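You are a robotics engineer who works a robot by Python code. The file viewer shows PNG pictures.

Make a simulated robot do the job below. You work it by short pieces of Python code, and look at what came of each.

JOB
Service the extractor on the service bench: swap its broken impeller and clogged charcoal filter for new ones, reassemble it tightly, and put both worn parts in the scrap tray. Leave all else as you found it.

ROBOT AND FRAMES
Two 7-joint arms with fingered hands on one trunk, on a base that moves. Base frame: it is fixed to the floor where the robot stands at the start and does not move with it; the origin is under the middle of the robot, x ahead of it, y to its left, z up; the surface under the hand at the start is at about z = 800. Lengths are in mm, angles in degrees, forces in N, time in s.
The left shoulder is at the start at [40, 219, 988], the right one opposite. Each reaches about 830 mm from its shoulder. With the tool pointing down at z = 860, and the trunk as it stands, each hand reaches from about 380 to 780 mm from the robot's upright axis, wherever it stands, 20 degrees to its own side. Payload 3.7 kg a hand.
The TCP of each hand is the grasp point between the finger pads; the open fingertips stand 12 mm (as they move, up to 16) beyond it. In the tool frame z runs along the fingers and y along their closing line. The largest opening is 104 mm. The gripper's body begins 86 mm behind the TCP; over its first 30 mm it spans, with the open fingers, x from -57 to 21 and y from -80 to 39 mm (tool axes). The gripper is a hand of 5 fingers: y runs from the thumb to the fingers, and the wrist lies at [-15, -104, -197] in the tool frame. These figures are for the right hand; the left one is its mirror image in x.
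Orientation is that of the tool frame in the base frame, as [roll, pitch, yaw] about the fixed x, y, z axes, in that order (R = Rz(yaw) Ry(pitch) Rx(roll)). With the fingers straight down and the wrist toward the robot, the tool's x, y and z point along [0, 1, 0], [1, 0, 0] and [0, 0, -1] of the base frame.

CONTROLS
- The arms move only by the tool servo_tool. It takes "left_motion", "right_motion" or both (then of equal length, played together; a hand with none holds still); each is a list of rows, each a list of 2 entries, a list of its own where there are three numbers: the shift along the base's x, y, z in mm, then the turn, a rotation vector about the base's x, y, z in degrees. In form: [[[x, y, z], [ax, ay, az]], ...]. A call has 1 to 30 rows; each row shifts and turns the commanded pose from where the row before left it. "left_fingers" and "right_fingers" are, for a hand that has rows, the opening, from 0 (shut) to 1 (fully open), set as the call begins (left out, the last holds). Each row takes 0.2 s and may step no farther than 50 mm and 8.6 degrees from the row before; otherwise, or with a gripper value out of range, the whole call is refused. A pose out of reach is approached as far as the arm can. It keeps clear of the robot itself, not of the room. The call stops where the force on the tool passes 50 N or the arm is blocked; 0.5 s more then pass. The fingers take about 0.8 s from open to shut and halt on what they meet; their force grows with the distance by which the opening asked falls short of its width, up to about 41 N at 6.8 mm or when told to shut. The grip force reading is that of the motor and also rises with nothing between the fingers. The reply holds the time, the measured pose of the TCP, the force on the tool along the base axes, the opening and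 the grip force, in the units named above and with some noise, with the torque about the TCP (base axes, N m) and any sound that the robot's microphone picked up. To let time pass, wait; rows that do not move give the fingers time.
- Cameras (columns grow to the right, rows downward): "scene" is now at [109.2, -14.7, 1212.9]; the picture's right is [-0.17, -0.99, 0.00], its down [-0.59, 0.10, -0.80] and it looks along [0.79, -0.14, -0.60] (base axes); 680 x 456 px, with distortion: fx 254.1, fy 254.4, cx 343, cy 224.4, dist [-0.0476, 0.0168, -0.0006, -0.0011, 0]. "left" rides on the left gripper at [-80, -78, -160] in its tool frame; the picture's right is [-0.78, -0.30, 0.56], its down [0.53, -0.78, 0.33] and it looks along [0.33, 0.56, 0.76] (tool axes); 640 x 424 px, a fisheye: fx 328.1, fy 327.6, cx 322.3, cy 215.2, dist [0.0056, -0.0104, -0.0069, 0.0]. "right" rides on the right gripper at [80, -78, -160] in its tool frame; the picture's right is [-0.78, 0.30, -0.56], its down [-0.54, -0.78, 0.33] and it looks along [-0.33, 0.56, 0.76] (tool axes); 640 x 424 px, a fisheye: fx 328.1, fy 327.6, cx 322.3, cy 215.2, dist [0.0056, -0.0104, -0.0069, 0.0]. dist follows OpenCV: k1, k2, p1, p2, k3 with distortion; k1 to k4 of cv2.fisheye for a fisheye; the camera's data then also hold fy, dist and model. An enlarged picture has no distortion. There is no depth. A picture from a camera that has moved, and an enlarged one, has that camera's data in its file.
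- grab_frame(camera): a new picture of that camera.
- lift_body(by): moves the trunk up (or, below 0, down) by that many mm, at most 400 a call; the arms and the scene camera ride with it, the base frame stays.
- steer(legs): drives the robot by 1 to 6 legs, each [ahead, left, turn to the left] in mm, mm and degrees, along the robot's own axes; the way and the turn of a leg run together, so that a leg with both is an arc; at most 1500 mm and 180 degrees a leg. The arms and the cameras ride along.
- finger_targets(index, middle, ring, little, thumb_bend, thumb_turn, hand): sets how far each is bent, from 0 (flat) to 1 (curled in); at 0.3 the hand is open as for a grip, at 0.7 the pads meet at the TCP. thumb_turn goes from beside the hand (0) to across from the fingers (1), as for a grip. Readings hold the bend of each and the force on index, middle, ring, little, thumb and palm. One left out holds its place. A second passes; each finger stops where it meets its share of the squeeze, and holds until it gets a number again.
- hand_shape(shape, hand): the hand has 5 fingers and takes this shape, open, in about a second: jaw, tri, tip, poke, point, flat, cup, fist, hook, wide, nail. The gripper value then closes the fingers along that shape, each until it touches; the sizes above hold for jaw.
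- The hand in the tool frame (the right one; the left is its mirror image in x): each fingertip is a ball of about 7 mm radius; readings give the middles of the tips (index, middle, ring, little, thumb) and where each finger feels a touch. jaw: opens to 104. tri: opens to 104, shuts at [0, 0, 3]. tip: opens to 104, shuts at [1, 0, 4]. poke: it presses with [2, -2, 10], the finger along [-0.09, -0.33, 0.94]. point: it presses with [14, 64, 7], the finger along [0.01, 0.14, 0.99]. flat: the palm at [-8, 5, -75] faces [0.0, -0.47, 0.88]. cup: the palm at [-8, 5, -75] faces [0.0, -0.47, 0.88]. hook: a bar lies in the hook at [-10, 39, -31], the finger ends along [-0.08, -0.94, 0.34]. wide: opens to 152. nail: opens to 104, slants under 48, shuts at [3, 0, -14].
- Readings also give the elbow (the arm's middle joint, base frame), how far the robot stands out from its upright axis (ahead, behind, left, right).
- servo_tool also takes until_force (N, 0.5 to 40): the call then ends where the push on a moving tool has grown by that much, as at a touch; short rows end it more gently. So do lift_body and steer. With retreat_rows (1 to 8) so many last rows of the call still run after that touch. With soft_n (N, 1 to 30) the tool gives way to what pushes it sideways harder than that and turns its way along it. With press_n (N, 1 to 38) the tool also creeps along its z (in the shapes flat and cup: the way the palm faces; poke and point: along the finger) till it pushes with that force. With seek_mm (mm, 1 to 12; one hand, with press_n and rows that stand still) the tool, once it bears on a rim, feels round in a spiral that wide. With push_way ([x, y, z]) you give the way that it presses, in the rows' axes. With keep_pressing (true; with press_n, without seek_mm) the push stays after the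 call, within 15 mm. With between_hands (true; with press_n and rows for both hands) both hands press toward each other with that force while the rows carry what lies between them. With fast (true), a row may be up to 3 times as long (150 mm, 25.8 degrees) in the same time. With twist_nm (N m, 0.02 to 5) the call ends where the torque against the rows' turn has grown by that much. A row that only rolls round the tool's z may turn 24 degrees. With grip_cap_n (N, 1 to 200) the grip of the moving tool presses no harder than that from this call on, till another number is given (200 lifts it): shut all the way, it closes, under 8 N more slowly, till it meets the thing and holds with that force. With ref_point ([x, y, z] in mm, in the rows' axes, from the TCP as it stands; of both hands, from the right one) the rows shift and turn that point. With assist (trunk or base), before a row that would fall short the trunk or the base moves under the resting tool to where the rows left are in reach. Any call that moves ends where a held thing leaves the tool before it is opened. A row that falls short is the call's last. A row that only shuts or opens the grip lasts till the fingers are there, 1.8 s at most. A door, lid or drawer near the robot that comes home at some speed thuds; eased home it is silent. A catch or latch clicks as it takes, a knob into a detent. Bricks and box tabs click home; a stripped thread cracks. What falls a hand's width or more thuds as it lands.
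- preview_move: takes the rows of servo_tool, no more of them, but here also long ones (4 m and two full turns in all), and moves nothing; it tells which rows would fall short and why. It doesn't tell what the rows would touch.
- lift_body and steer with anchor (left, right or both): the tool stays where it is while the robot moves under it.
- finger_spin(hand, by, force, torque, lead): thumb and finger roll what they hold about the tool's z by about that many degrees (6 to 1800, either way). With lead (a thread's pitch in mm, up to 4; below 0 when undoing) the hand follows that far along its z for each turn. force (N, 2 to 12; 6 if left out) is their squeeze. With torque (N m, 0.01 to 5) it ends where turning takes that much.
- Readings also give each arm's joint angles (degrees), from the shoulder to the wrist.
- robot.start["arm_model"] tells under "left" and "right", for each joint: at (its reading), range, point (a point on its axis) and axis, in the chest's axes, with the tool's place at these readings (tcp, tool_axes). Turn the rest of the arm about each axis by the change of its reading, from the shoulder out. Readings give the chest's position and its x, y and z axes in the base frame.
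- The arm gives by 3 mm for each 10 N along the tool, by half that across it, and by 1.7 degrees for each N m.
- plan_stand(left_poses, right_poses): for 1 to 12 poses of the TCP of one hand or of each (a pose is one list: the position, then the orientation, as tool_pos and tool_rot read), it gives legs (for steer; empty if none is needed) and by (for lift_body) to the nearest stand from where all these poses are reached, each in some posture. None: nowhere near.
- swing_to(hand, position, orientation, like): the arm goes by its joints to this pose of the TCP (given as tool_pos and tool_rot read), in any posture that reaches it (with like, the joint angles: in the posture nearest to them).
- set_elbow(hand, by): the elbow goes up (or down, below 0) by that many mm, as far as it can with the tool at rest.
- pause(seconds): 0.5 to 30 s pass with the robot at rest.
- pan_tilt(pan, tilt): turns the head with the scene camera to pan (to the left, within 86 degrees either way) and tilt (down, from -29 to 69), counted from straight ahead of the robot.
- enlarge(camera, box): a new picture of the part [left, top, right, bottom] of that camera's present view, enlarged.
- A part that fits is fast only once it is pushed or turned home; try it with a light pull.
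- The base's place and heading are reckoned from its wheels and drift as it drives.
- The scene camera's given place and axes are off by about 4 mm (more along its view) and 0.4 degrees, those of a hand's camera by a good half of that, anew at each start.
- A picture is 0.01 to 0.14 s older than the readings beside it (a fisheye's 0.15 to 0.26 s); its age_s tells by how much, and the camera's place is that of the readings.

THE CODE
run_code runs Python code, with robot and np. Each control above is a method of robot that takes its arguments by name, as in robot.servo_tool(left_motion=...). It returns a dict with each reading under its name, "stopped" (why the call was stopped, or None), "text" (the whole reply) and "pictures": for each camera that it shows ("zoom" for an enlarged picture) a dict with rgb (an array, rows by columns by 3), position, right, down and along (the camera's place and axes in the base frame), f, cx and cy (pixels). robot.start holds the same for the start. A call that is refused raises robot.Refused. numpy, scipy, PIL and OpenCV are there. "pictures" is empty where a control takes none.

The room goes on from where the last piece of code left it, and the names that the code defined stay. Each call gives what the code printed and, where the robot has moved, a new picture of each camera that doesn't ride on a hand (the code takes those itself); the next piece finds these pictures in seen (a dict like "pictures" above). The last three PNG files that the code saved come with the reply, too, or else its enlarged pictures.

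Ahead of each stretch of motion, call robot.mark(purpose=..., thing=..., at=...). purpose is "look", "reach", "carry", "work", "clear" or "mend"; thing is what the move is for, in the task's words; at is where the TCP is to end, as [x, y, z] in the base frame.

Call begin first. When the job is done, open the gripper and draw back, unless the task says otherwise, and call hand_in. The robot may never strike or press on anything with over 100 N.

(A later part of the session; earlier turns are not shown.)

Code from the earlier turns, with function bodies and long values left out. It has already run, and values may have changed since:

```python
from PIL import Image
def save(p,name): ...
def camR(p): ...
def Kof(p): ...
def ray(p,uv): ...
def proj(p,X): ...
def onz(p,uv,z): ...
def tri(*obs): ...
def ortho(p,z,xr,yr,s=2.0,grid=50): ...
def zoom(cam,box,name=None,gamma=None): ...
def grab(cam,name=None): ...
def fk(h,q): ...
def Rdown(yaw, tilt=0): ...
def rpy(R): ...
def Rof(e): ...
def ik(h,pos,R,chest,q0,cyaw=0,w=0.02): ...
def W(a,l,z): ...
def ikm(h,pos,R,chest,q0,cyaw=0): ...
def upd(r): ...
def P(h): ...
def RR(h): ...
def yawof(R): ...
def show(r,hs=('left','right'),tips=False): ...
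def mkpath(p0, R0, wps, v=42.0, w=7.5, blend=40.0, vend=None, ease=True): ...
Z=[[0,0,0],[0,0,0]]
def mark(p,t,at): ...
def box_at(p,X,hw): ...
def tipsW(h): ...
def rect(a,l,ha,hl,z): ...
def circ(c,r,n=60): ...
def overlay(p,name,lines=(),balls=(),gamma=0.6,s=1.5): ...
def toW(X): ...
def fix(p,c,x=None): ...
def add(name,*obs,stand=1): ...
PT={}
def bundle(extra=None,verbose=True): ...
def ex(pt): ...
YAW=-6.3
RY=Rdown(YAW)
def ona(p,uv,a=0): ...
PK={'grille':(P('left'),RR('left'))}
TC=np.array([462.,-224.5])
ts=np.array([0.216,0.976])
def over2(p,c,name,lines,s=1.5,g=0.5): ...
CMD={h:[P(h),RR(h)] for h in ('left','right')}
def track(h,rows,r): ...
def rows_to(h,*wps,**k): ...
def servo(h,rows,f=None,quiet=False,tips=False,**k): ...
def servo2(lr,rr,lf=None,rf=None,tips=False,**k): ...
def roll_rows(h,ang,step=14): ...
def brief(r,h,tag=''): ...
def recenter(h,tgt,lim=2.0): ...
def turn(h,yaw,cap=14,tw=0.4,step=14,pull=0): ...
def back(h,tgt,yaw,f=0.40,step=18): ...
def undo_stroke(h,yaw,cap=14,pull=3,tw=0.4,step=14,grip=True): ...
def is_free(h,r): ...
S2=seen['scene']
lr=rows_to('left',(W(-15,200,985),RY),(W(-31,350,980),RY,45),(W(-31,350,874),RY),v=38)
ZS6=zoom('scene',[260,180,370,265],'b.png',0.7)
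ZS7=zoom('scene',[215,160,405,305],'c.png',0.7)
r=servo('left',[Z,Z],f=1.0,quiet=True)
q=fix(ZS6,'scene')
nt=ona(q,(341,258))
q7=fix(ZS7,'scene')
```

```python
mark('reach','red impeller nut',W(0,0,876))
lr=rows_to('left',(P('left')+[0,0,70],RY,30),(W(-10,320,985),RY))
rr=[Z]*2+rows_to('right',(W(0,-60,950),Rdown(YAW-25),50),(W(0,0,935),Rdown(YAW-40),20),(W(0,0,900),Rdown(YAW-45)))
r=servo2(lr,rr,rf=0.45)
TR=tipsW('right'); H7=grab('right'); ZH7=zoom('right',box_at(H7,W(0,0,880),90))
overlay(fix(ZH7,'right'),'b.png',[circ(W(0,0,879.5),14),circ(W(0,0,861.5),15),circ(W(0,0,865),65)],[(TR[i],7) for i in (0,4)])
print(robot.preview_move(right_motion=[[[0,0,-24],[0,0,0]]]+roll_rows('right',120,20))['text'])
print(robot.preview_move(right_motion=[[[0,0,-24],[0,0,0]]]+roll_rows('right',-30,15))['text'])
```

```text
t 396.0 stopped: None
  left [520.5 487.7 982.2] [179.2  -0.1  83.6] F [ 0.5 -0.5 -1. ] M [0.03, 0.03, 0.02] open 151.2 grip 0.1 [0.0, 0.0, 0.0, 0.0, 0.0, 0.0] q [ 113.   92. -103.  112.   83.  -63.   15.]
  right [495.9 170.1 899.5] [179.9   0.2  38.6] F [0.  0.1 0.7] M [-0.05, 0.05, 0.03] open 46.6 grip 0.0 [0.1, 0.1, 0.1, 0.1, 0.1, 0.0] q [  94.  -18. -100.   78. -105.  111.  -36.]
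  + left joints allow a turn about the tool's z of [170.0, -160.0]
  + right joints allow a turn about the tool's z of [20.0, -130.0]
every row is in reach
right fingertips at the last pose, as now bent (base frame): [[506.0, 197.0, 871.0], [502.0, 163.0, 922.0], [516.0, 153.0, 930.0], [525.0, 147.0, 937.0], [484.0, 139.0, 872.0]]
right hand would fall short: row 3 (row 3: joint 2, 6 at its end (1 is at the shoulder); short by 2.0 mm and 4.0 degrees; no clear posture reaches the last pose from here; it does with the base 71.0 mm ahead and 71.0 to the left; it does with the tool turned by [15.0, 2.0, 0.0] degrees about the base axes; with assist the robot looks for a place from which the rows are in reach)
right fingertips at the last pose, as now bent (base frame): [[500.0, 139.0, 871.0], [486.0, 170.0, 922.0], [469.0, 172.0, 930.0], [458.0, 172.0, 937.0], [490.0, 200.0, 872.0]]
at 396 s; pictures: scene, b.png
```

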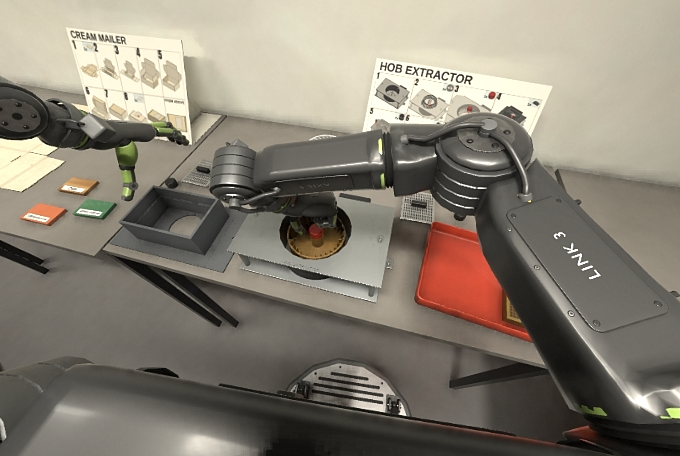

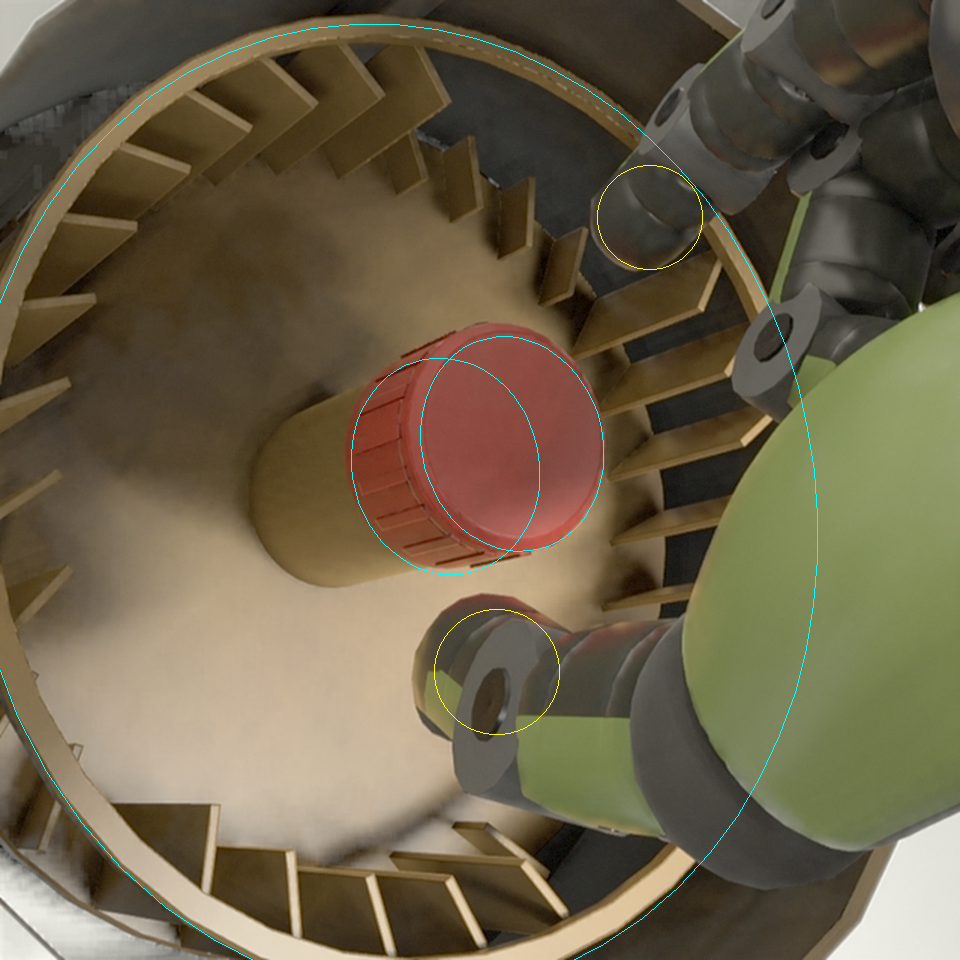

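```python
r=servo('right',rows_to('right',(W(0.5,0,875.5),Rdown(YAW-45)),v=10),quiet=True); brief(r,'right','down')
mark('work','red impeller nut',W(0,0,876))
N0=zoom('right',[170,140,440,410],'a.png',0.7)
r=servo('right',[Z,Z,Z],f=0,grip_cap_n=20,quiet=True); brief(r,'right','grip')
r=servo('right',roll_rows('right',45,7),twist_nm=0.25,quiet=True); brief(r,'right','turn')
N1=zoom('right',[170,140,440,410])
a=ortho(fix(N0,'right'),865,(420,575),(90,245),s=4,grid=0); b=ortho(fix(N1,'right'),865,(420,575),(90,245),s=4,grid=0)
Image.fromarray(np.hstack([np.array(a),np.array(b)])).save('b.png')
```

```text
down t 397.2 [ -0.   -1.  873.1] yaw -45.2 F [ 0.2  0.  -0.3] Mz 0.0 op 46.6 ff [0.0, 0.0, 0.0, 0.0, 0.1, 0.1] tips [ 0.3 30.4  3.3] [ -0.1 -31.8   3.4] touch []  
grip t 399.2 [  0.   -1.4 873.3] yaw -45.1 F [ 0.4 -0.6 -0.1] Mz 0.02 op 19.3 ff [21.1, 0.0, 0.1, 0.0, 19.3, 0.0] tips [ 1.  17.1  3.6] [ -0.5 -20.7   2.6] touch [[0.1, 12.7, 4.0], [-0.2, -16.3, 3.0]]  
turn t 401.1 [  1.6  -1.6 872.5] yaw 0.3 F [ 3.2 -0.5  0. ] Mz -0.02 op 18.6 ff [21.3, 0.0, 0.1, 0.0, 17.6, 0.1] tips [ 1.  17.1  3.6] [  1.5 -20.2   3.1] touch [[-0.5, 14.4, 4.4], [0.6, -14.8, 2.7]]
at 401 s; pictures: scene, a.png, b.png
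```

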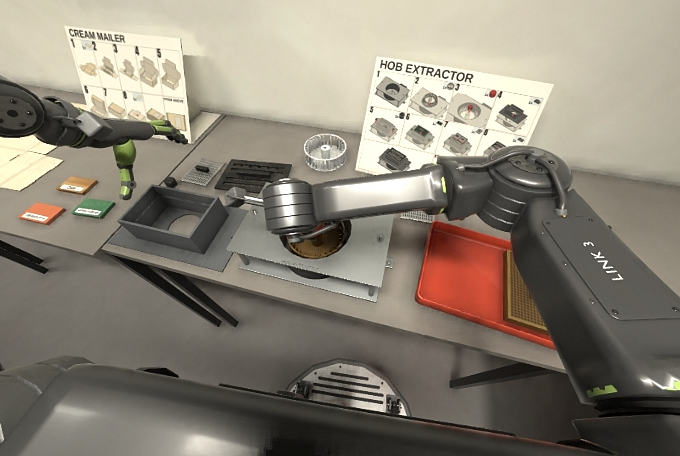

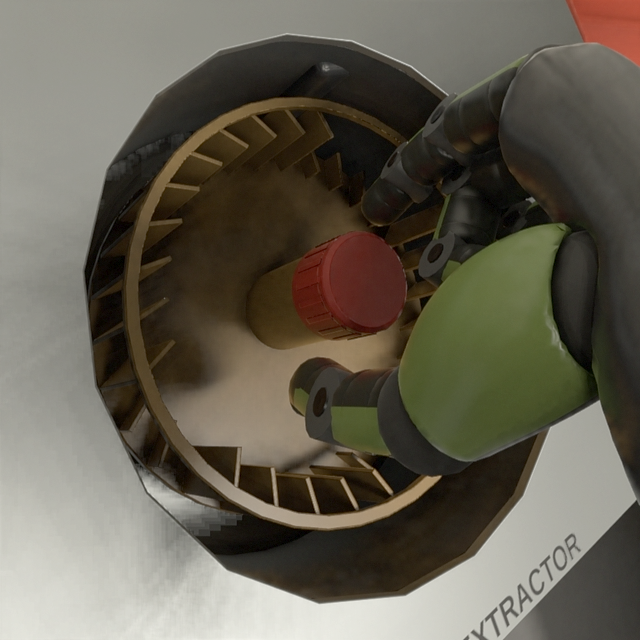

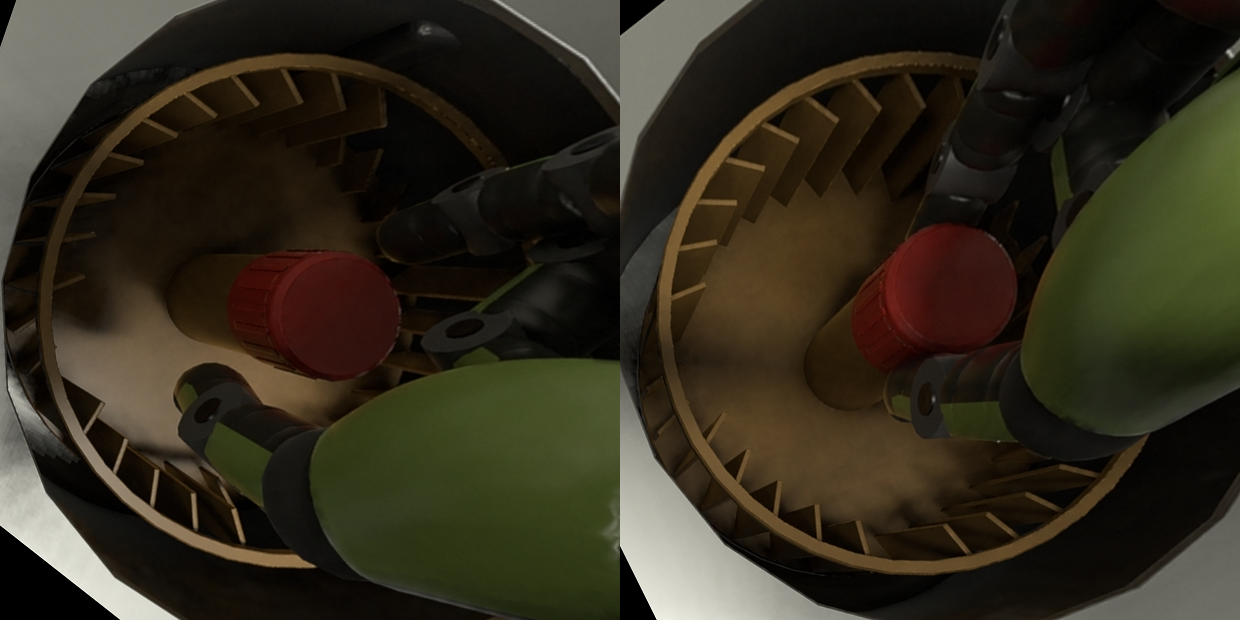

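```python
r=undo_stroke('right',68,pull=0,grip=False,cap=14,step=17); brief(r,'right','turn')
nN=1; zk=875.5; free=False
for i in range(17):
    if r['stopped']: break
    r=back('right',W(1.2,-1,zk),-45,f=0.43,step=19)
    if r['stopped']: brief(r,'right','back');break
    pull=3 if nN>=6 else 0
    r=undo_stroke('right',68,pull=pull,step=17); nN+=1
    brief(r,'right','turn%d'%nN)
    if r['stopped'] or r['right_opening']<14: break
    if pull and is_free('right',r): free=True; break
    zk+=0.35
    if nN==9: break
print(free,nN,zk, r['right_joint angles'])
zoom('right',[170,140,440,410],'a.png',0.7); zoom('scene',[260,180,370,265],'b.png',0.7);
```

```text
turn t 402.3 [  0.4  -1.  873.9] yaw 68.1 F [3.6 1.2 0.4] Mz -0.01 op 18.5 ff [14.7, 0.0, 0.0, 0.0, 11.3, 0.0] tips [-0.1 18.8  5.6] [  2.5 -19.8   3.2] touch [[0.0, 14.2, 4.6], [1.0, -14.6, 2.7]]  
turn2 t 407.5 [  0.7   0.7 877.2] yaw 68.3 F [ 1.9  1.8 -0.5] Mz -0.02 op 21.7 ff [15.3, 0.0, 0.0, 0.1, 12.1, 0.1] tips [ 0.6 17.7  4.2] [  1.1 -19.7   2.5] touch [[1.0, 14.8, 3.7], [0.3, -14.9, 4.2]]  
turn3 t 413.5 [  1.6  -0.1 875.8] yaw 68.7 F [0.8 3.7 0.3] Mz -0.05 op 24.4 ff [14.2, 0.0, 0.1, 0.1, 10.7, 0.0] tips [ 0.6 19.6  3.8] [  1.6 -20.4   3.1] touch [[-0.8, 14.2, 4.0], [1.8, -14.7, 3.5]]  
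turn4 t 419.9 [  0.8  -1.1 877.7] yaw 68.5 F [ 1.9  4.2 -0.5] Mz -0.08 op 24.0 ff [14.9, 0.1, 0.1, 0.0, 10.5, 0.0] tips [-0.1 18.6  4.1] [  0.8 -20.    2.4] touch [[0.2, 15.4, 4.0], [0.7, -13.6, 3.4]]  
turn5 t 425.5 [  1.    0.8 877.5] yaw 68.3 F [0.8 5.  0. ] Mz -0.02 op 22.4 ff [15.5, 0.0, 0.1, 0.0, 11.3, 0.0] tips [-0.1 17.7  3.8] [  0.2 -21.    1.9] touch [[-0.7, 14.1, 3.9], [-0.6, -16.4, 2.6]]  
turn6 t 433.8 [  0.1   0.8 876.7] yaw 68.0 F [0.9 2.3 0.2] Mz -0.02 op 25.0 ff [7.7, 0.1, 0.1, 0.0, 4.5, 0.0] tips [-0.3 19.2  3.9] [  0.6 -20.1   2.9] touch [[-0.8, 14.4, 4.2], [0.6, -15.5, 3.2]]  
turn7 t 440.2 [  0.4   0.5 879.7] yaw 68.3 F [ 2.4  5.7 -5.9] Mz -0.04 op 18.8 ff [16.3, 0.0, 0.0, 0.0, 10.5, 0.0] tips [ 1.1 18.6  5.7] [ -0.3 -20.2   2.6] touch [[1.1, 14.0, 4.7], [0.0, -14.6, 3.2]]  
turn8 t 445.2 [  2.   -0.9 879.7] yaw 68.3 F [ 1.5  1.9 -4.5] Mz -0.04 op 23.9 ff [13.1, 0.0, 0.0, 0.0, 10.8, 0.0] tips [ 1.6 19.1  4.1] [  0.3 -20.1   3.1] touch [[1.0, 14.4, 4.7], [1.5, -15.5, 2.9]]  
turn9 t 451.5 [  0.9  -1.  878.9] yaw 68.2 F [-0.8  1.1 -3.8] Mz -0.05 op 23.2 ff [12.4, 0.0, 0.0, 0.0, 11.8, 0.0] tips [ 0.9 19.8  3.8] [  2.6 -19.1   2.8] touch [[1.5, 14.7, 4.4], [2.2, -14.1, 3.1]]  
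False 9 878.3000000000002 [90.6, 13.5, -100.6, 104.0, -115.0, 48.5, -140.7]
at 452 s; pictures: scene, a.png, b.png
```

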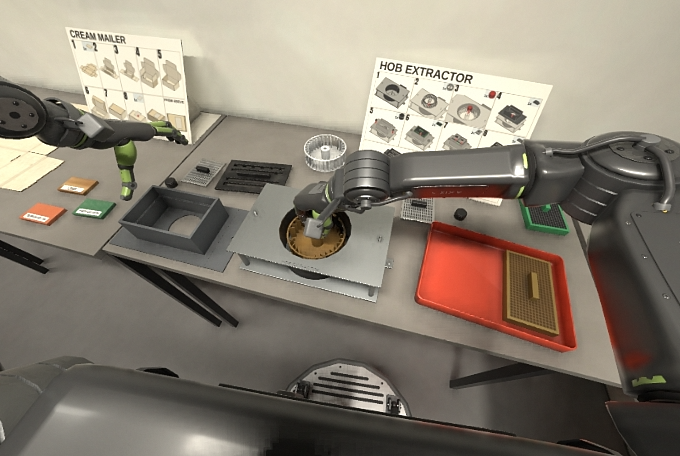

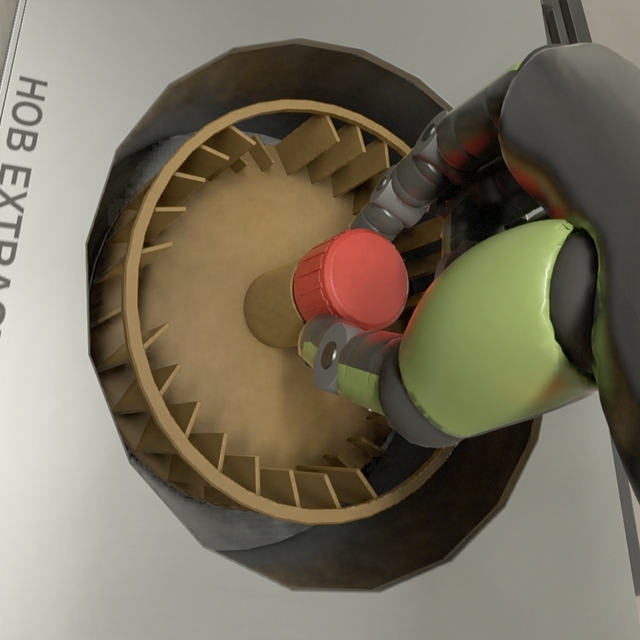

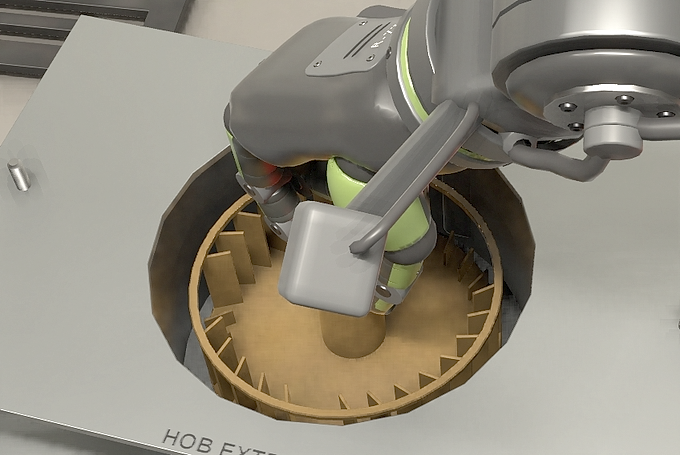

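```python
for i in range(12):
    r=back('right',W(1.0,0,zk),-45,f=0.43,step=19)
    if r['stopped']: brief(r,'right','back');break
    r=undo_stroke('right',68,pull=3,step=17); nN+=1
    brief(r,'right','turn%d'%nN)
    if r['stopped'] or r['right_opening']<14: break
    if is_free('right',r): free=True; break
    zk+=0.35
print(free,nN,zk, r['right_joint angles'])
N2=zoom('right',[170,140,440,410],'a.png',0.7); zoom('scene',[260,180,370,265],'b.png',0.7);
```

```text
turn10 t 456.7 [  1.4   0.8 882.1] yaw 68.6 F [-2.3  0.4 -0.6] Mz 0.01 op 23.7 ff [12.8, 0.0, 0.0, 0.0, 13.7, 0.0] tips [-0.9 17.6  3.6] [ -0.1 -20.4   2.6] touch [[0.1, 13.8, 3.9], [-0.6, -15.4, 3.3]]  
  pull t 457.6 [  0.4  -0.3 887. ] yaw 68.0 F [-0.3  0.3 -0.9] Mz -0.01 op 23.7 ff [13.4, 0.1, 0.0, 0.0, 13.4, 0.1] tips [-0.9 17.6  3.6] [ -1.5 -19.4   3.2] touch [[0.0, 13.7, 3.9], [-0.5, -14.8, 2.3]]  
True 10 878.3000000000002 [90.6, 13.4, -100.2, 103.4, -113.8, 48.1, -142.0]
at 458 s; pictures: scene, a.png, b.png
```

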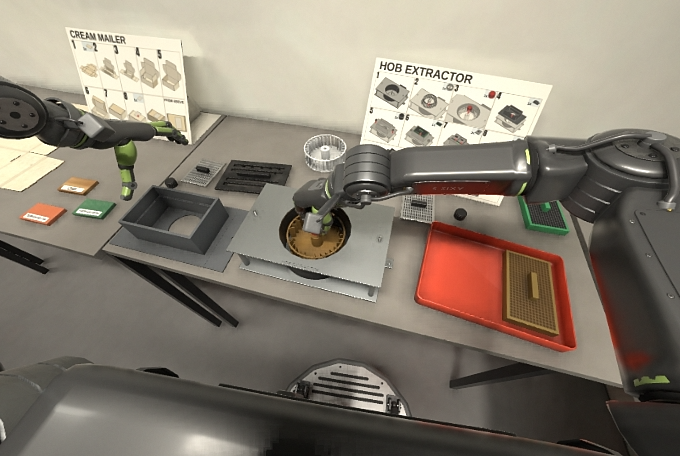

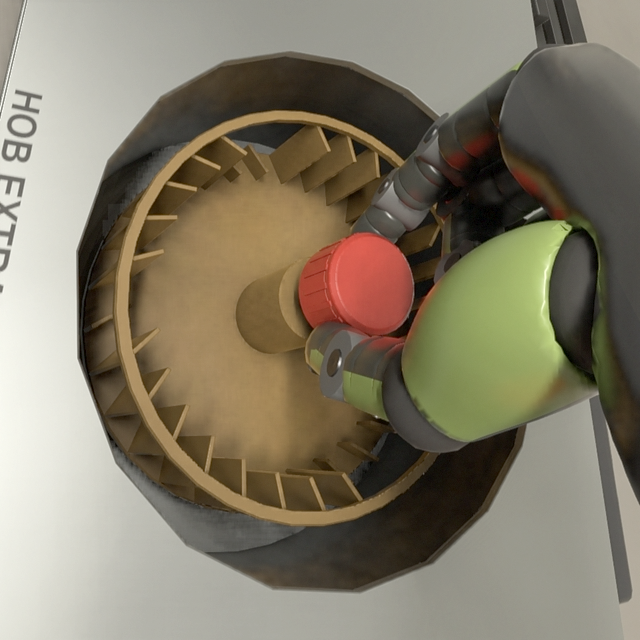

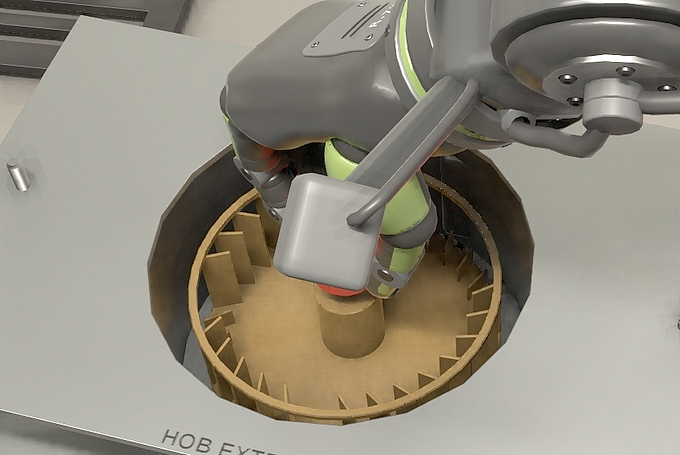

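```python
G_nut=(P('right'),RR('right'),CMD['right'][0].copy(),CMD['right'][1].copy())
mark('carry','red impeller nut',[570,-330,1010])
r=upd(robot.hand_shape(shape='tri',hand='left'))
rr=rows_to('right',(P('right')+[0,0,55],Rdown(YAW+62),20),(W(15,-150,985),Rdown(25),70),([570,-330,1010],Rdown(-10)))
lr=[Z]*6+rows_to('left',(W(0,120,975),RY,60),(W(0,0,945),RY,30),(W(0,0,888),RY))
n=max(len(lr),len(rr)); pv=robot.preview_move(left_motion=lr+[Z]*(n-len(lr)),right_motion=rr+[Z]*(n-len(rr)))['text']; print(pv)
if pv.startswith('every row'):
    mark('reach','broken impeller',W(0,0,855))
    r=servo2(lr,rr,lf=0.43,tips=True)
    TL=tipsW('left'); H8=grab('left'); ZH8=zoom('left',box_at(H8,W(0,0,865),90))
    overlay(fix(ZH8,'left'),'b.png',[circ(W(0,0,861.5),14),circ(W(0,0,828),14),circ(W(0,0,865),65)],[(TL[i],7) for i in (0,1,4)])
    F1=grab('right','a.png')
```

```text
every row is in reach
left fingertips at the last pose, as now bent (base frame): [[550.0, 155.0, 882.0], [556.0, 172.0, 883.0], [492.0, 196.0, 936.0], [491.0, 207.0, 941.0], [435.0, 174.0, 884.0]]
right fingertips at the last pose, as now bent (base frame): [[588.0, -333.0, 1006.0], [567.0, -338.0, 1069.0], [561.0, -354.0, 1075.0], [558.0, -365.0, 1080.0], [550.0, -328.0, 1007.0]]
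t 463.4 stopped: None
  left [496.2 168.4 885.9] [179.6  -0.1  83.6] F [-0.2 -0.8 -0.1] M [0.0, -0.04, 0.02] open 45.0 grip 0.0 [0.0, 0.0, 0.1, 0.0, 0.0, 0.0] q [  98.   44. -109.  134.   46.  -75.   93.]
   tips [[-7.9, 30.4, 4.0], [8.3, 29.8, 4.4], [25.2, -6.4, -54.9], [36.4, -7.9, -61.5], [-0.6, -30.0, 3.1]]
  right [ 570.5 -329.5 1010.8] [-179.8    0.1   80.2] F [ 0.5 -0.7 -0.7] M [-0.05, 0.02, -0.04] open 24.6 grip 14.0 [13.6, 0.0, 0.0, 0.1, 13.5, 0.1] q [ 109.   77.  -97.  111. -108.   73. -134.]
   tips [[-0.9, 17.6, 3.6], [-8.6, -1.9, -58.7], [-24.4, -3.8, -64.5], [-36.8, -5.7, -70.7], [0.5, -19.7, 1.5]]
  + right_touch [[0.2, 15.0, 3.5], None, None, None, [0.1, -15.1, 1.8]]
  + left joints allow a turn about the tool's z of [240.0, -90.0]
  + right joints allow a turn about the tool's z of [160.0, -20.0]
at 463 s; pictures: scene, b.png, a.png
```

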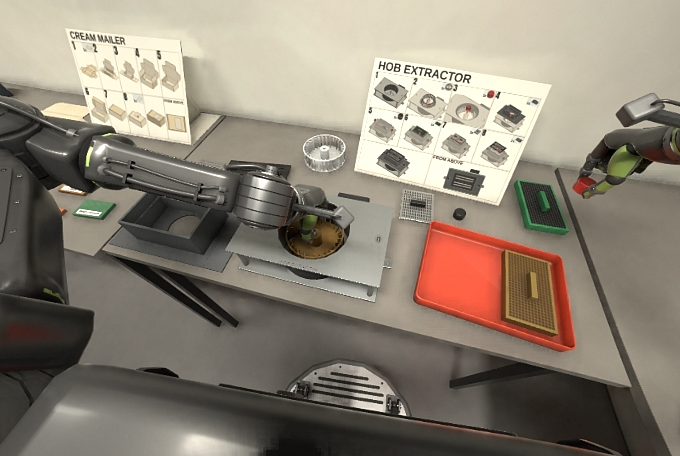

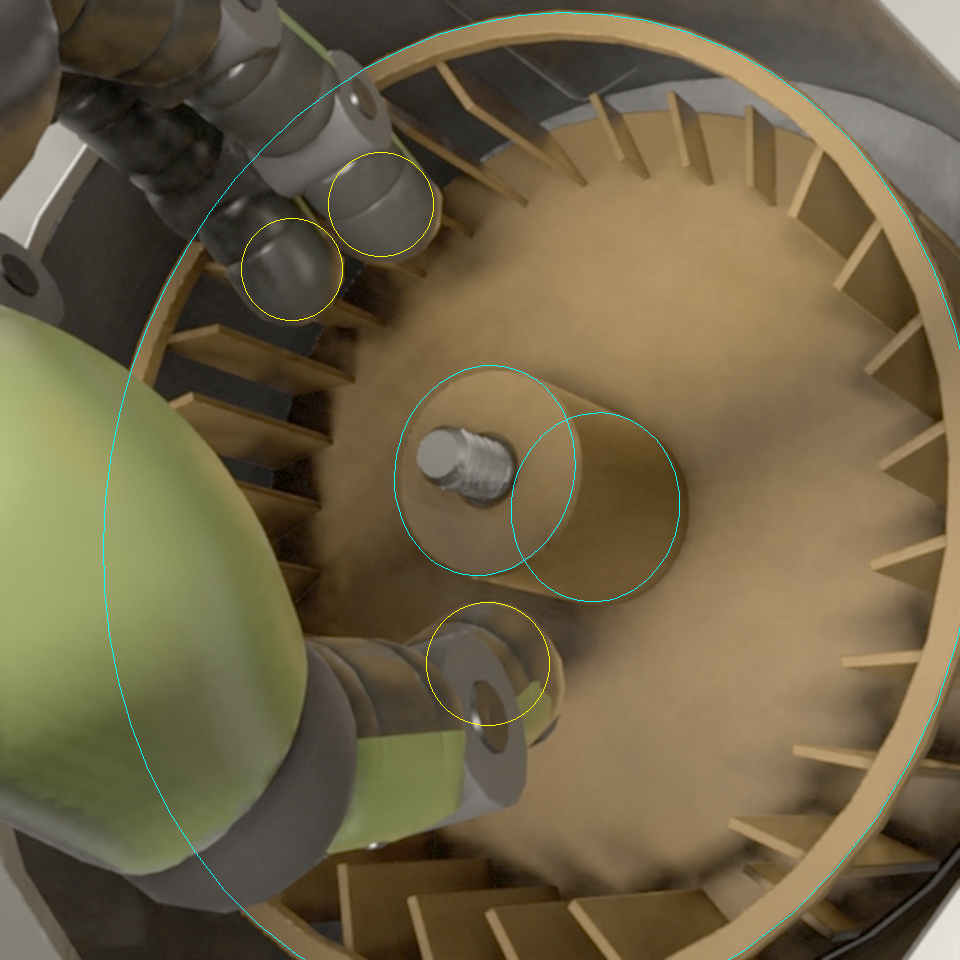

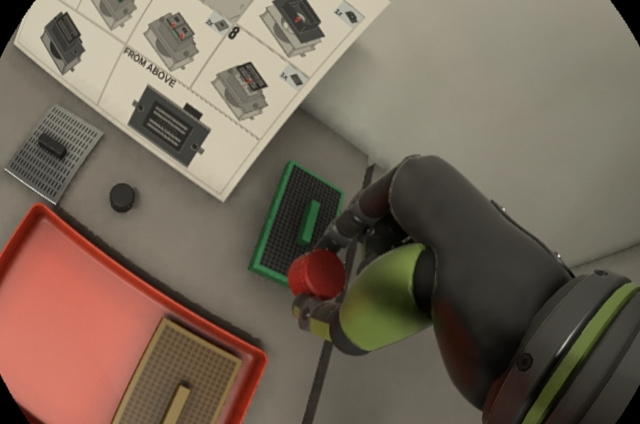

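```python
F1z=zoom('right',[235,145,365,295])
r=servo('left',rows_to('left',(W(0,0,856.5),RY),v=10),quiet=True); brief(r,'left','down')
mark('work','broken impeller',W(0,0,925))
r=servo('left',[Z,Z,Z],f=0,grip_cap_n=26,tips=True); print(toW(P('left')))
G_imp=(P('left'),RR('left'),CMD['left'][0].copy(),CMD['left'][1].copy())
I0=zoom('left',[200,140,470,410],'a.png',0.7)
r=servo('left',[[[0,0,d],[0,0,0]] for d in (2,3,4,5,5,5)],until_force=16,tips=True); print(toW(P('left')))
I1=zoom('left',[200,140,470,410],'b.png',0.7)
```

```text
down t 464.9 [ -0.3  -0.1 856.5] yaw -0.1 F [-0.6  0.3  0.5] Mz -0.02 op 45.0 ff [0.0, 0.7, 0.1, 0.1, 0.1, 0.0] tips [-7.9 30.4  4. ] [ -0.6 -30.    3.1] touch [[10.7, 52.0, -10.6]]  
t 467.2 stopped: None
  left [495.7 169.4 856.4] [179.6  -0.2  83.6] F [0.  0.  0.1] M [0.02, -0.03, 0.01] open 17.5 grip 17.9 [8.3, 9.0, 0.1, 0.0, 16.6, 0.0] q [  93.   44. -111.  132.   39.  -74.   94.]
   tips [[-9.5, 15.1, 3.7], [9.6, 15.8, 3.2], [24.1, -7.1, -63.9], [36.0, -7.8, -69.3], [0.4, -18.3, 2.6]]
  + left_mean force [0.13, -0.17, 0.17]
  + left_touch [[-7.7, 11.8, 3.7], [7.5, 11.9, 4.1], None, None, [1.7, -13.8, 2.7]]
  + right_mean force [-0.02, 0.18, -0.09]
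  + right_touch [[0.6, 13.5, 3.9], None, None, None, [-0.6, -14.7, 3.0]]
  + left joints allow a turn about the tool's z of [50.0, -90.0]
[ -0.2  -0.2 856.4]
t 468.9 stopped: None
  left [496.  170.1 879.7] [179.6  -0.2  83.6] F [ 0.9  0.1 -0.7] M [-0.03, 0.0, -0.02] open 17.2 grip 25.7 [11.5, 13.3, 0.0, 0.0, 22.4, 0.1] q [  97.   44. -110.  134.   45.  -74.   93.]
   tips [[-9.5, 15.1, 3.7], [8.2, 15.3, 3.7], [25.4, -4.2, -65.1], [37.1, -4.6, -69.8], [-0.8, -17.8, 3.1]]
  + left_touch [[-6.9, 11.4, 4.2], [7.1, 11.7, 4.0], None, None, [1.3, -13.4, 2.5]]
  + right_touch [[-0.2, 14.1, 3.7], None, None, None, [-2.0, -15.1, 2.9]]
  + left joints allow a turn about the tool's z of [50.0, -90.0]
[ -0.    0.5 879.7]
at 469 s; pictures: scene, a.png, b.png
```

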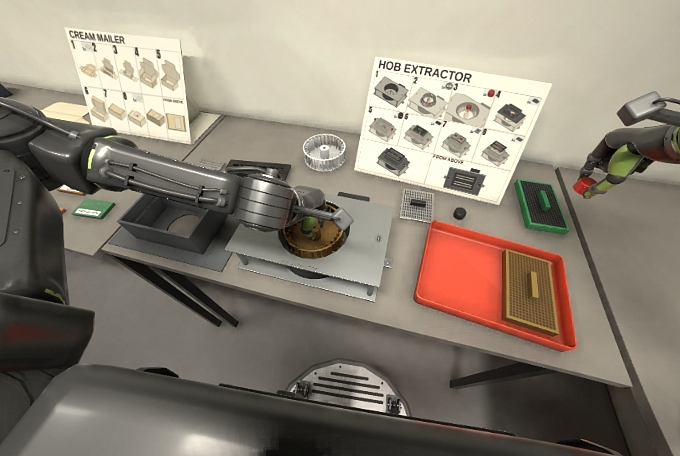

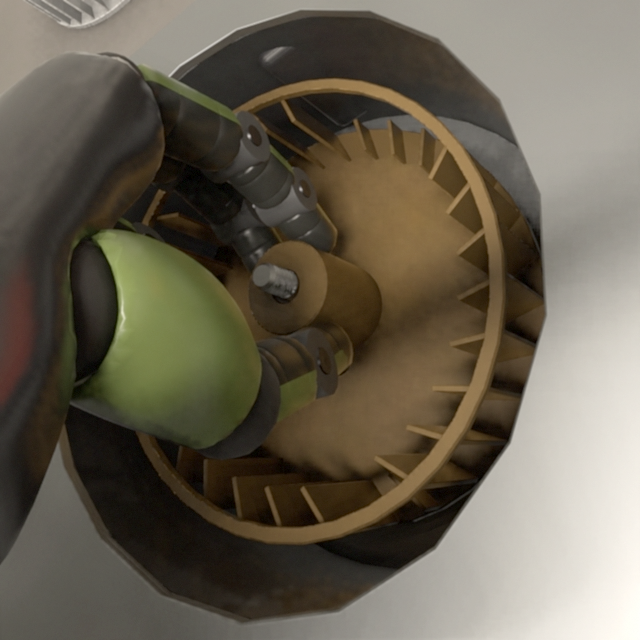

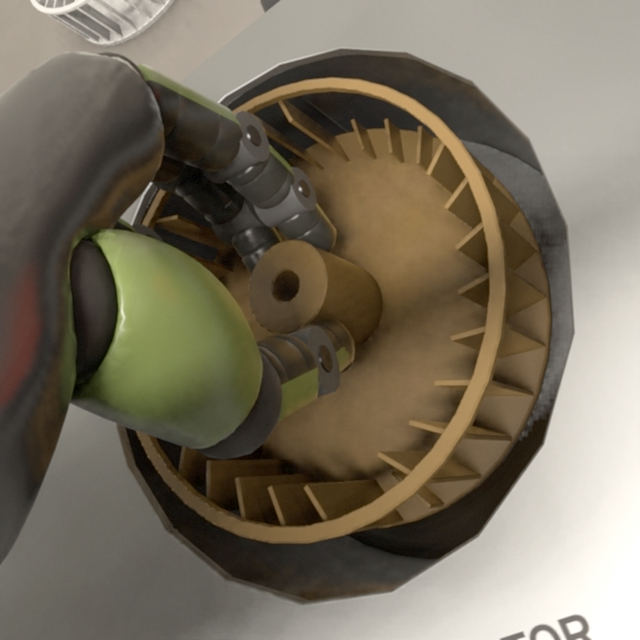

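```python
pt=np.r_[TC+58*ts,0]
mark('carry','broken impeller',pt+[0,0,836])
lr=rows_to('left',(W(0,0,918),RY,1),(W(0,0,962),RY,22),(pt+[0,0,962],Rdown(-48),70),(pt+[0,0,850],Rdown(-52)))
lr=[[[0,0,d],[0,0,0]] for d in (5,10,12,13)]+mkpath(CMD['left'][0]+[0,0,40],CMD['left'][1],[(CMD['left'][0]+[0,0,84],RY,22),(pt+[0,0,962],Rdown(-48),70),(pt+[0,0,850],Rdown(-52))])
pv=robot.preview_move(left_motion=lr)['text']; print(len(lr),pv)
if pv.startswith('every row'):
    r=servo('left',lr)
    if not r['stopped']: r=servo('left',[[[0,0,-3],[0,0,0]]]*8,until_force=3,tips=True)
    grab('left','a.png')
    ZS8=zoom('scene',[260,180,370,265],'b.png',0.7)
    ZS9=zoom('scene',[295,128,355,178],'c.png',1.2)
```

```text
18 every row is in reach
left fingertips at the last pose, as now bent (base frame): [[476.0, -185.0, 845.0], [490.0, -175.0, 845.0], [491.0, -149.0, 914.0], [500.0, -141.0, 919.0], [462.0, -154.0, 847.0]]
t 473.0 stopped: None
  left [ 474.8 -166.9  849.1] [179.9   0.1  38. ] F [ 0.6  0.6 -1.2] M [-0.01, -0.02, 0.01] open 16.9 grip 26.0 [11.4, 13.5, 0.0, 0.0, 22.3, 0.0] q [ 77.  -6. -93.  90.  49. -63.  52.]
  + left_touch [[-6.8, 11.1, 4.0], [7.7, 12.5, 3.7], None, None, [0.9, -12.7, 1.9]]
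  + right_touch [[0.0, 13.7, 4.1], None, None, None, [-0.3, -15.4, 2.9]]
  + left joints allow a turn about the tool's z of [90.0, -50.0]
t 474.6 stopped: stopped in row 6 (left hand): the force on the tool changed by as much as was asked; the commanded pose now lies on the row's line, as far along as the tool got
  left [ 473.7 -169.1  838.4] [179.9   0.1  38. ] F [ 0.1 -0.1 -1.2] M [0.0, 0.0, 0.03] open 16.8 grip 26.0 [11.7, 13.7, 0.0, 0.1, 22.8, 0.1] q [ 74.  -6. -93.  89.  46. -63.  51.]
   tips [[-8.6, 14.3, 4.1], [8.2, 15.3, 3.7], [25.4, -4.2, -65.1], [37.1, -4.6, -69.8], [-0.8, -17.8, 3.1]]
  + left_touch [[-7.1, 10.1, 3.8], [7.2, 12.0, 4.5], None, None, [2.0, -13.2, 2.1]]
  + right_touch [[0.4, 13.9, 4.2], None, None, None, [-1.1, -14.7, 2.5]]
  + left joints allow a turn about the tool's z of [90.0, -50.0]
  + stopped in row 6 (left hand) the force on the tool changed by as much as was asked; the commanded pose now lies on the row's line, as far along as the tool got
at 475 s; pictures: scene, a.png, b.png, c.png
```

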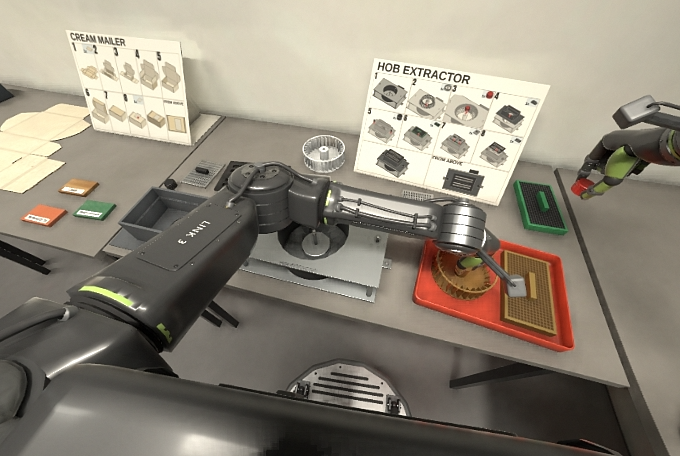

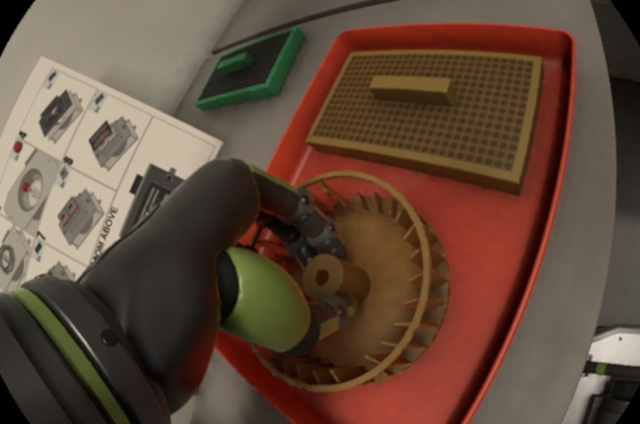

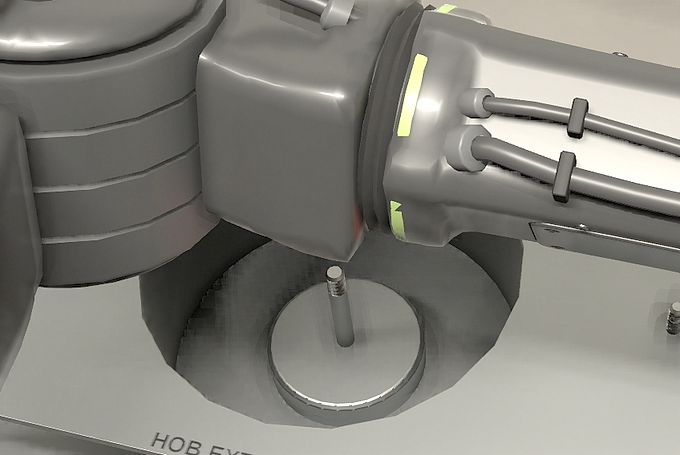

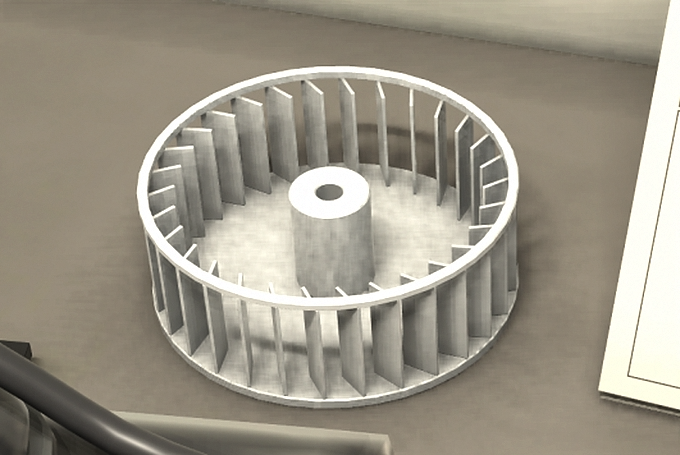

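```python
hub=onz(fix(ZS9,'scene'),(329,192),839.5); print(hub,PT['hub'])
hub=(hub+PT['hub'])/2
mark('clear','broken impeller',P('left')+[0,0,70])
r=servo('left',[[[0,0,-1],[0,0,0]],Z,Z],f=0.36,quiet=True)
mark('reach','new impeller',[hub[0],hub[1],836])
lr=rows_to('left',(CMD['left'][0]+[0,0,125],Rdown(-50),60),([hub[0]-15,hub[1]-10,945],Rdown(-5),60),([hub[0],hub[1],868],Rdown(0)))
pv=robot.preview_move(left_motion=lr)['text']; print(len(lr),pv)
if pv.startswith('every row'):
    r=servo('left',lr,f=0.38,tips=True)
    TL=tipsW('left'); H9=grab('left'); ZH9=zoom('left',box_at(H9,np.r_[hub[:2],845],90))
    overlay(fix(ZH9,'left'),'b.png',[circ(np.r_[hub[:2],839.5],14),circ(np.r_[hub[:2],806],14),circ(np.r_[hub[:2],843],65)],[(TL[i],7) for i in (0,1,4)],gamma=.9)
    ZS10=zoom('scene',[260,180,370,265],'a.png',0.7)
```

```text
[823.3 211.4 839.5] [823.7 211.5 840.9]
19 every row is in reach
left fingertips at the last pose, as now bent (base frame): [[850.0, 204.0, 864.0], [850.0, 221.0, 864.0], [818.0, 237.0, 928.0], [816.0, 249.0, 934.0], [797.0, 212.0, 865.0]]
t 479.9 stopped: None
  left [823.9 211.8 869.4] [-179.6   -0.2   90.2] F [ 0.3 -0.3 -0.9] M [0.01, 0.02, 0.02] open 40.5 grip 0.1 [0.1, 0.0, 0.0, 0.0, 0.1, 0.1] q [ 81.  12. -78.  34.  61. -54.  27.]
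   tips [[-8.3, 26.6, 4.3], [8.8, 26.8, 3.4], [24.8, -7.4, -54.7], [36.0, -8.3, -62.4], [0.1, -26.5, 2.7]]
  + right_touch [[-0.3, 14.2, 4.2], None, None, None, [-0.7, -15.2, 2.9]]
  + left joints allow a turn about the tool's z of [20.0, -30.0]
at 480 s; pictures: scene, b.png, a.png
```

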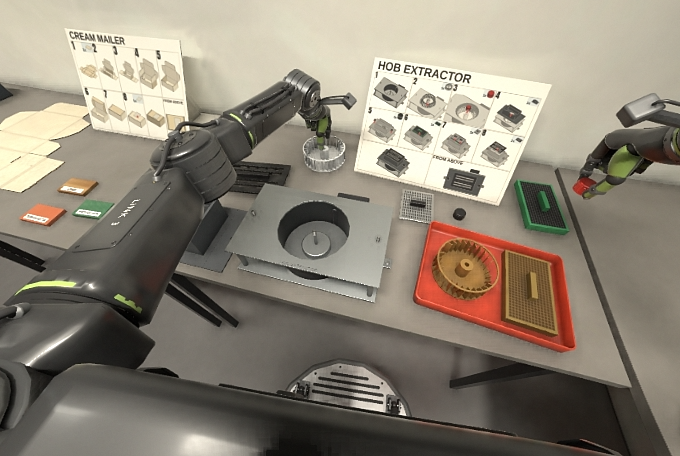

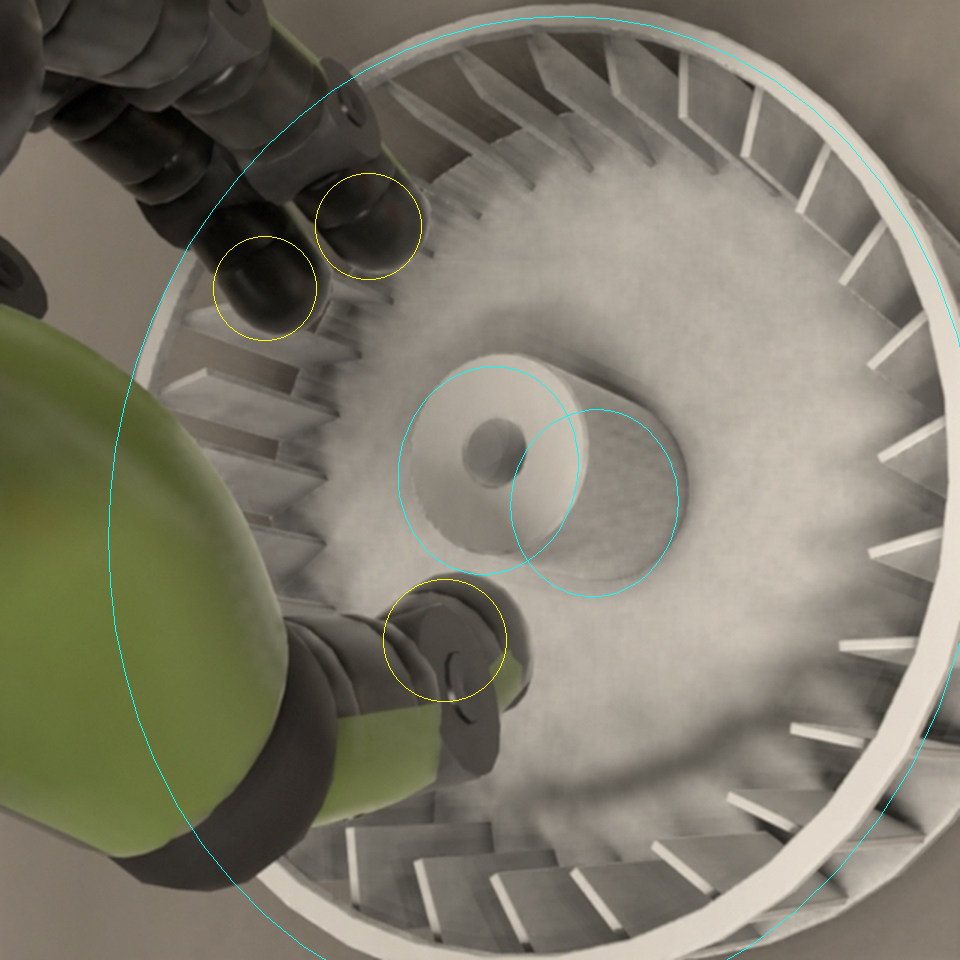

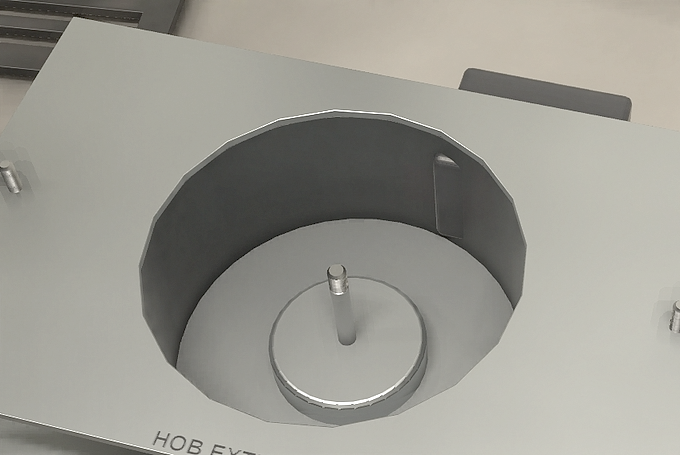

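```python
hb=onz(fix(ZH9,'left'),(495/1.5,453/1.5),839.5); print(hb)
r=servo('left',rows_to('left',([hb[0],hb[1],835.5],Rdown(0)),v=10),quiet=True); brief(r,'left','down')
mark('work','new impeller',P('left'))
r=servo('left',[Z,Z,Z,Z],f=0,grip_cap_n=26,tips=True)
I2=zoom('left',[200,140,470,410])
mark('carry','new impeller',W(0,0,857))
r=servo('left',[[[0,0,d],[0,0,0]] for d in (3,6,10,12)],tips=True)
I3=zoom('left',[200,140,470,410],'a.png',0.9)
Image.fromarray(np.hstack([(I1['rgb']*.5+I3['rgb']*.5).astype(np.uint8),(I1['rgb']*.5+I2['rgb']*.5).astype(np.uint8)])).save('b.png')
```

```text
[824.6 209.2 839.5]
down t 482.2 [322.9  77.6 834.7] yaw 6.6 F [ 0.3 -1.9 -0.1] Mz -0.01 op 40.5 ff [0.0, 0.0, 0.0, 0.0, 0.0, 0.1] tips [-8.3 26.6  4.3] [  0.1 -26.5   2.7] touch []  
t 484.1 stopped: None
  left [824.2 209.7 835.3] [179.8   0.1  90.3] F [-0.8 -0.4  0.2] M [0.0, 0.01, 0.0] open 19.4 grip 17.8 [6.9, 9.2, 0.1, 0.1, 14.5, 0.0] q [ 78.  10. -78.  31.  59. -50.  27.]
   tips [[-7.6, 15.2, 3.0], [8.4, 16.0, 4.4], [25.0, -7.8, -61.0], [35.9, -6.8, -66.9], [-0.6, -18.3, 2.6]]
  + left_mean force [0.05, 0.03, -0.21]
  + left_touch [[-7.2, 10.7, 2.2], [6.5, 12.7, 3.8], None, None, [2.0, -14.1, 2.7]]
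  + right_mean force [0.16, -0.13, 0.15]
  + right_touch [[0.2, 13.8, 4.1], None, None, None, [-1.6, -14.9, 3.3]]
  + left joints allow a turn about the tool's z of [10.0, -20.0]
t 485.4 stopped: None
  left [824.1 210.5 865.3] [179.8   0.1  90.3] F [-0.2  0.2 -0.6] M [-0.03, 0.02, 0.01] open 16.5 grip 25.2 [11.5, 15.8, 0.1, 0.0, 22.7, 0.0] q [ 80.  12. -80.  35.  61. -53.  29.]
   tips [[-9.1, 14.2, 4.3], [6.8, 16.2, 4.1], [24.9, -4.2, -66.0], [37.2, -4.7, -70.9], [1.2, -17.7, 3.3]]
  + left_touch [[-6.2, 9.4, 3.6], [5.7, 13.2, 4.4], None, None, [2.0, -13.0, 2.3]]
  + right_touch [[0.4, 13.7, 4.4], None, None, None, [-0.8, -14.4, 2.6]]
  + left joints allow a turn about the tool's z of [20.0, -30.0]
at 485 s; pictures: scene, a.png, b.png
```

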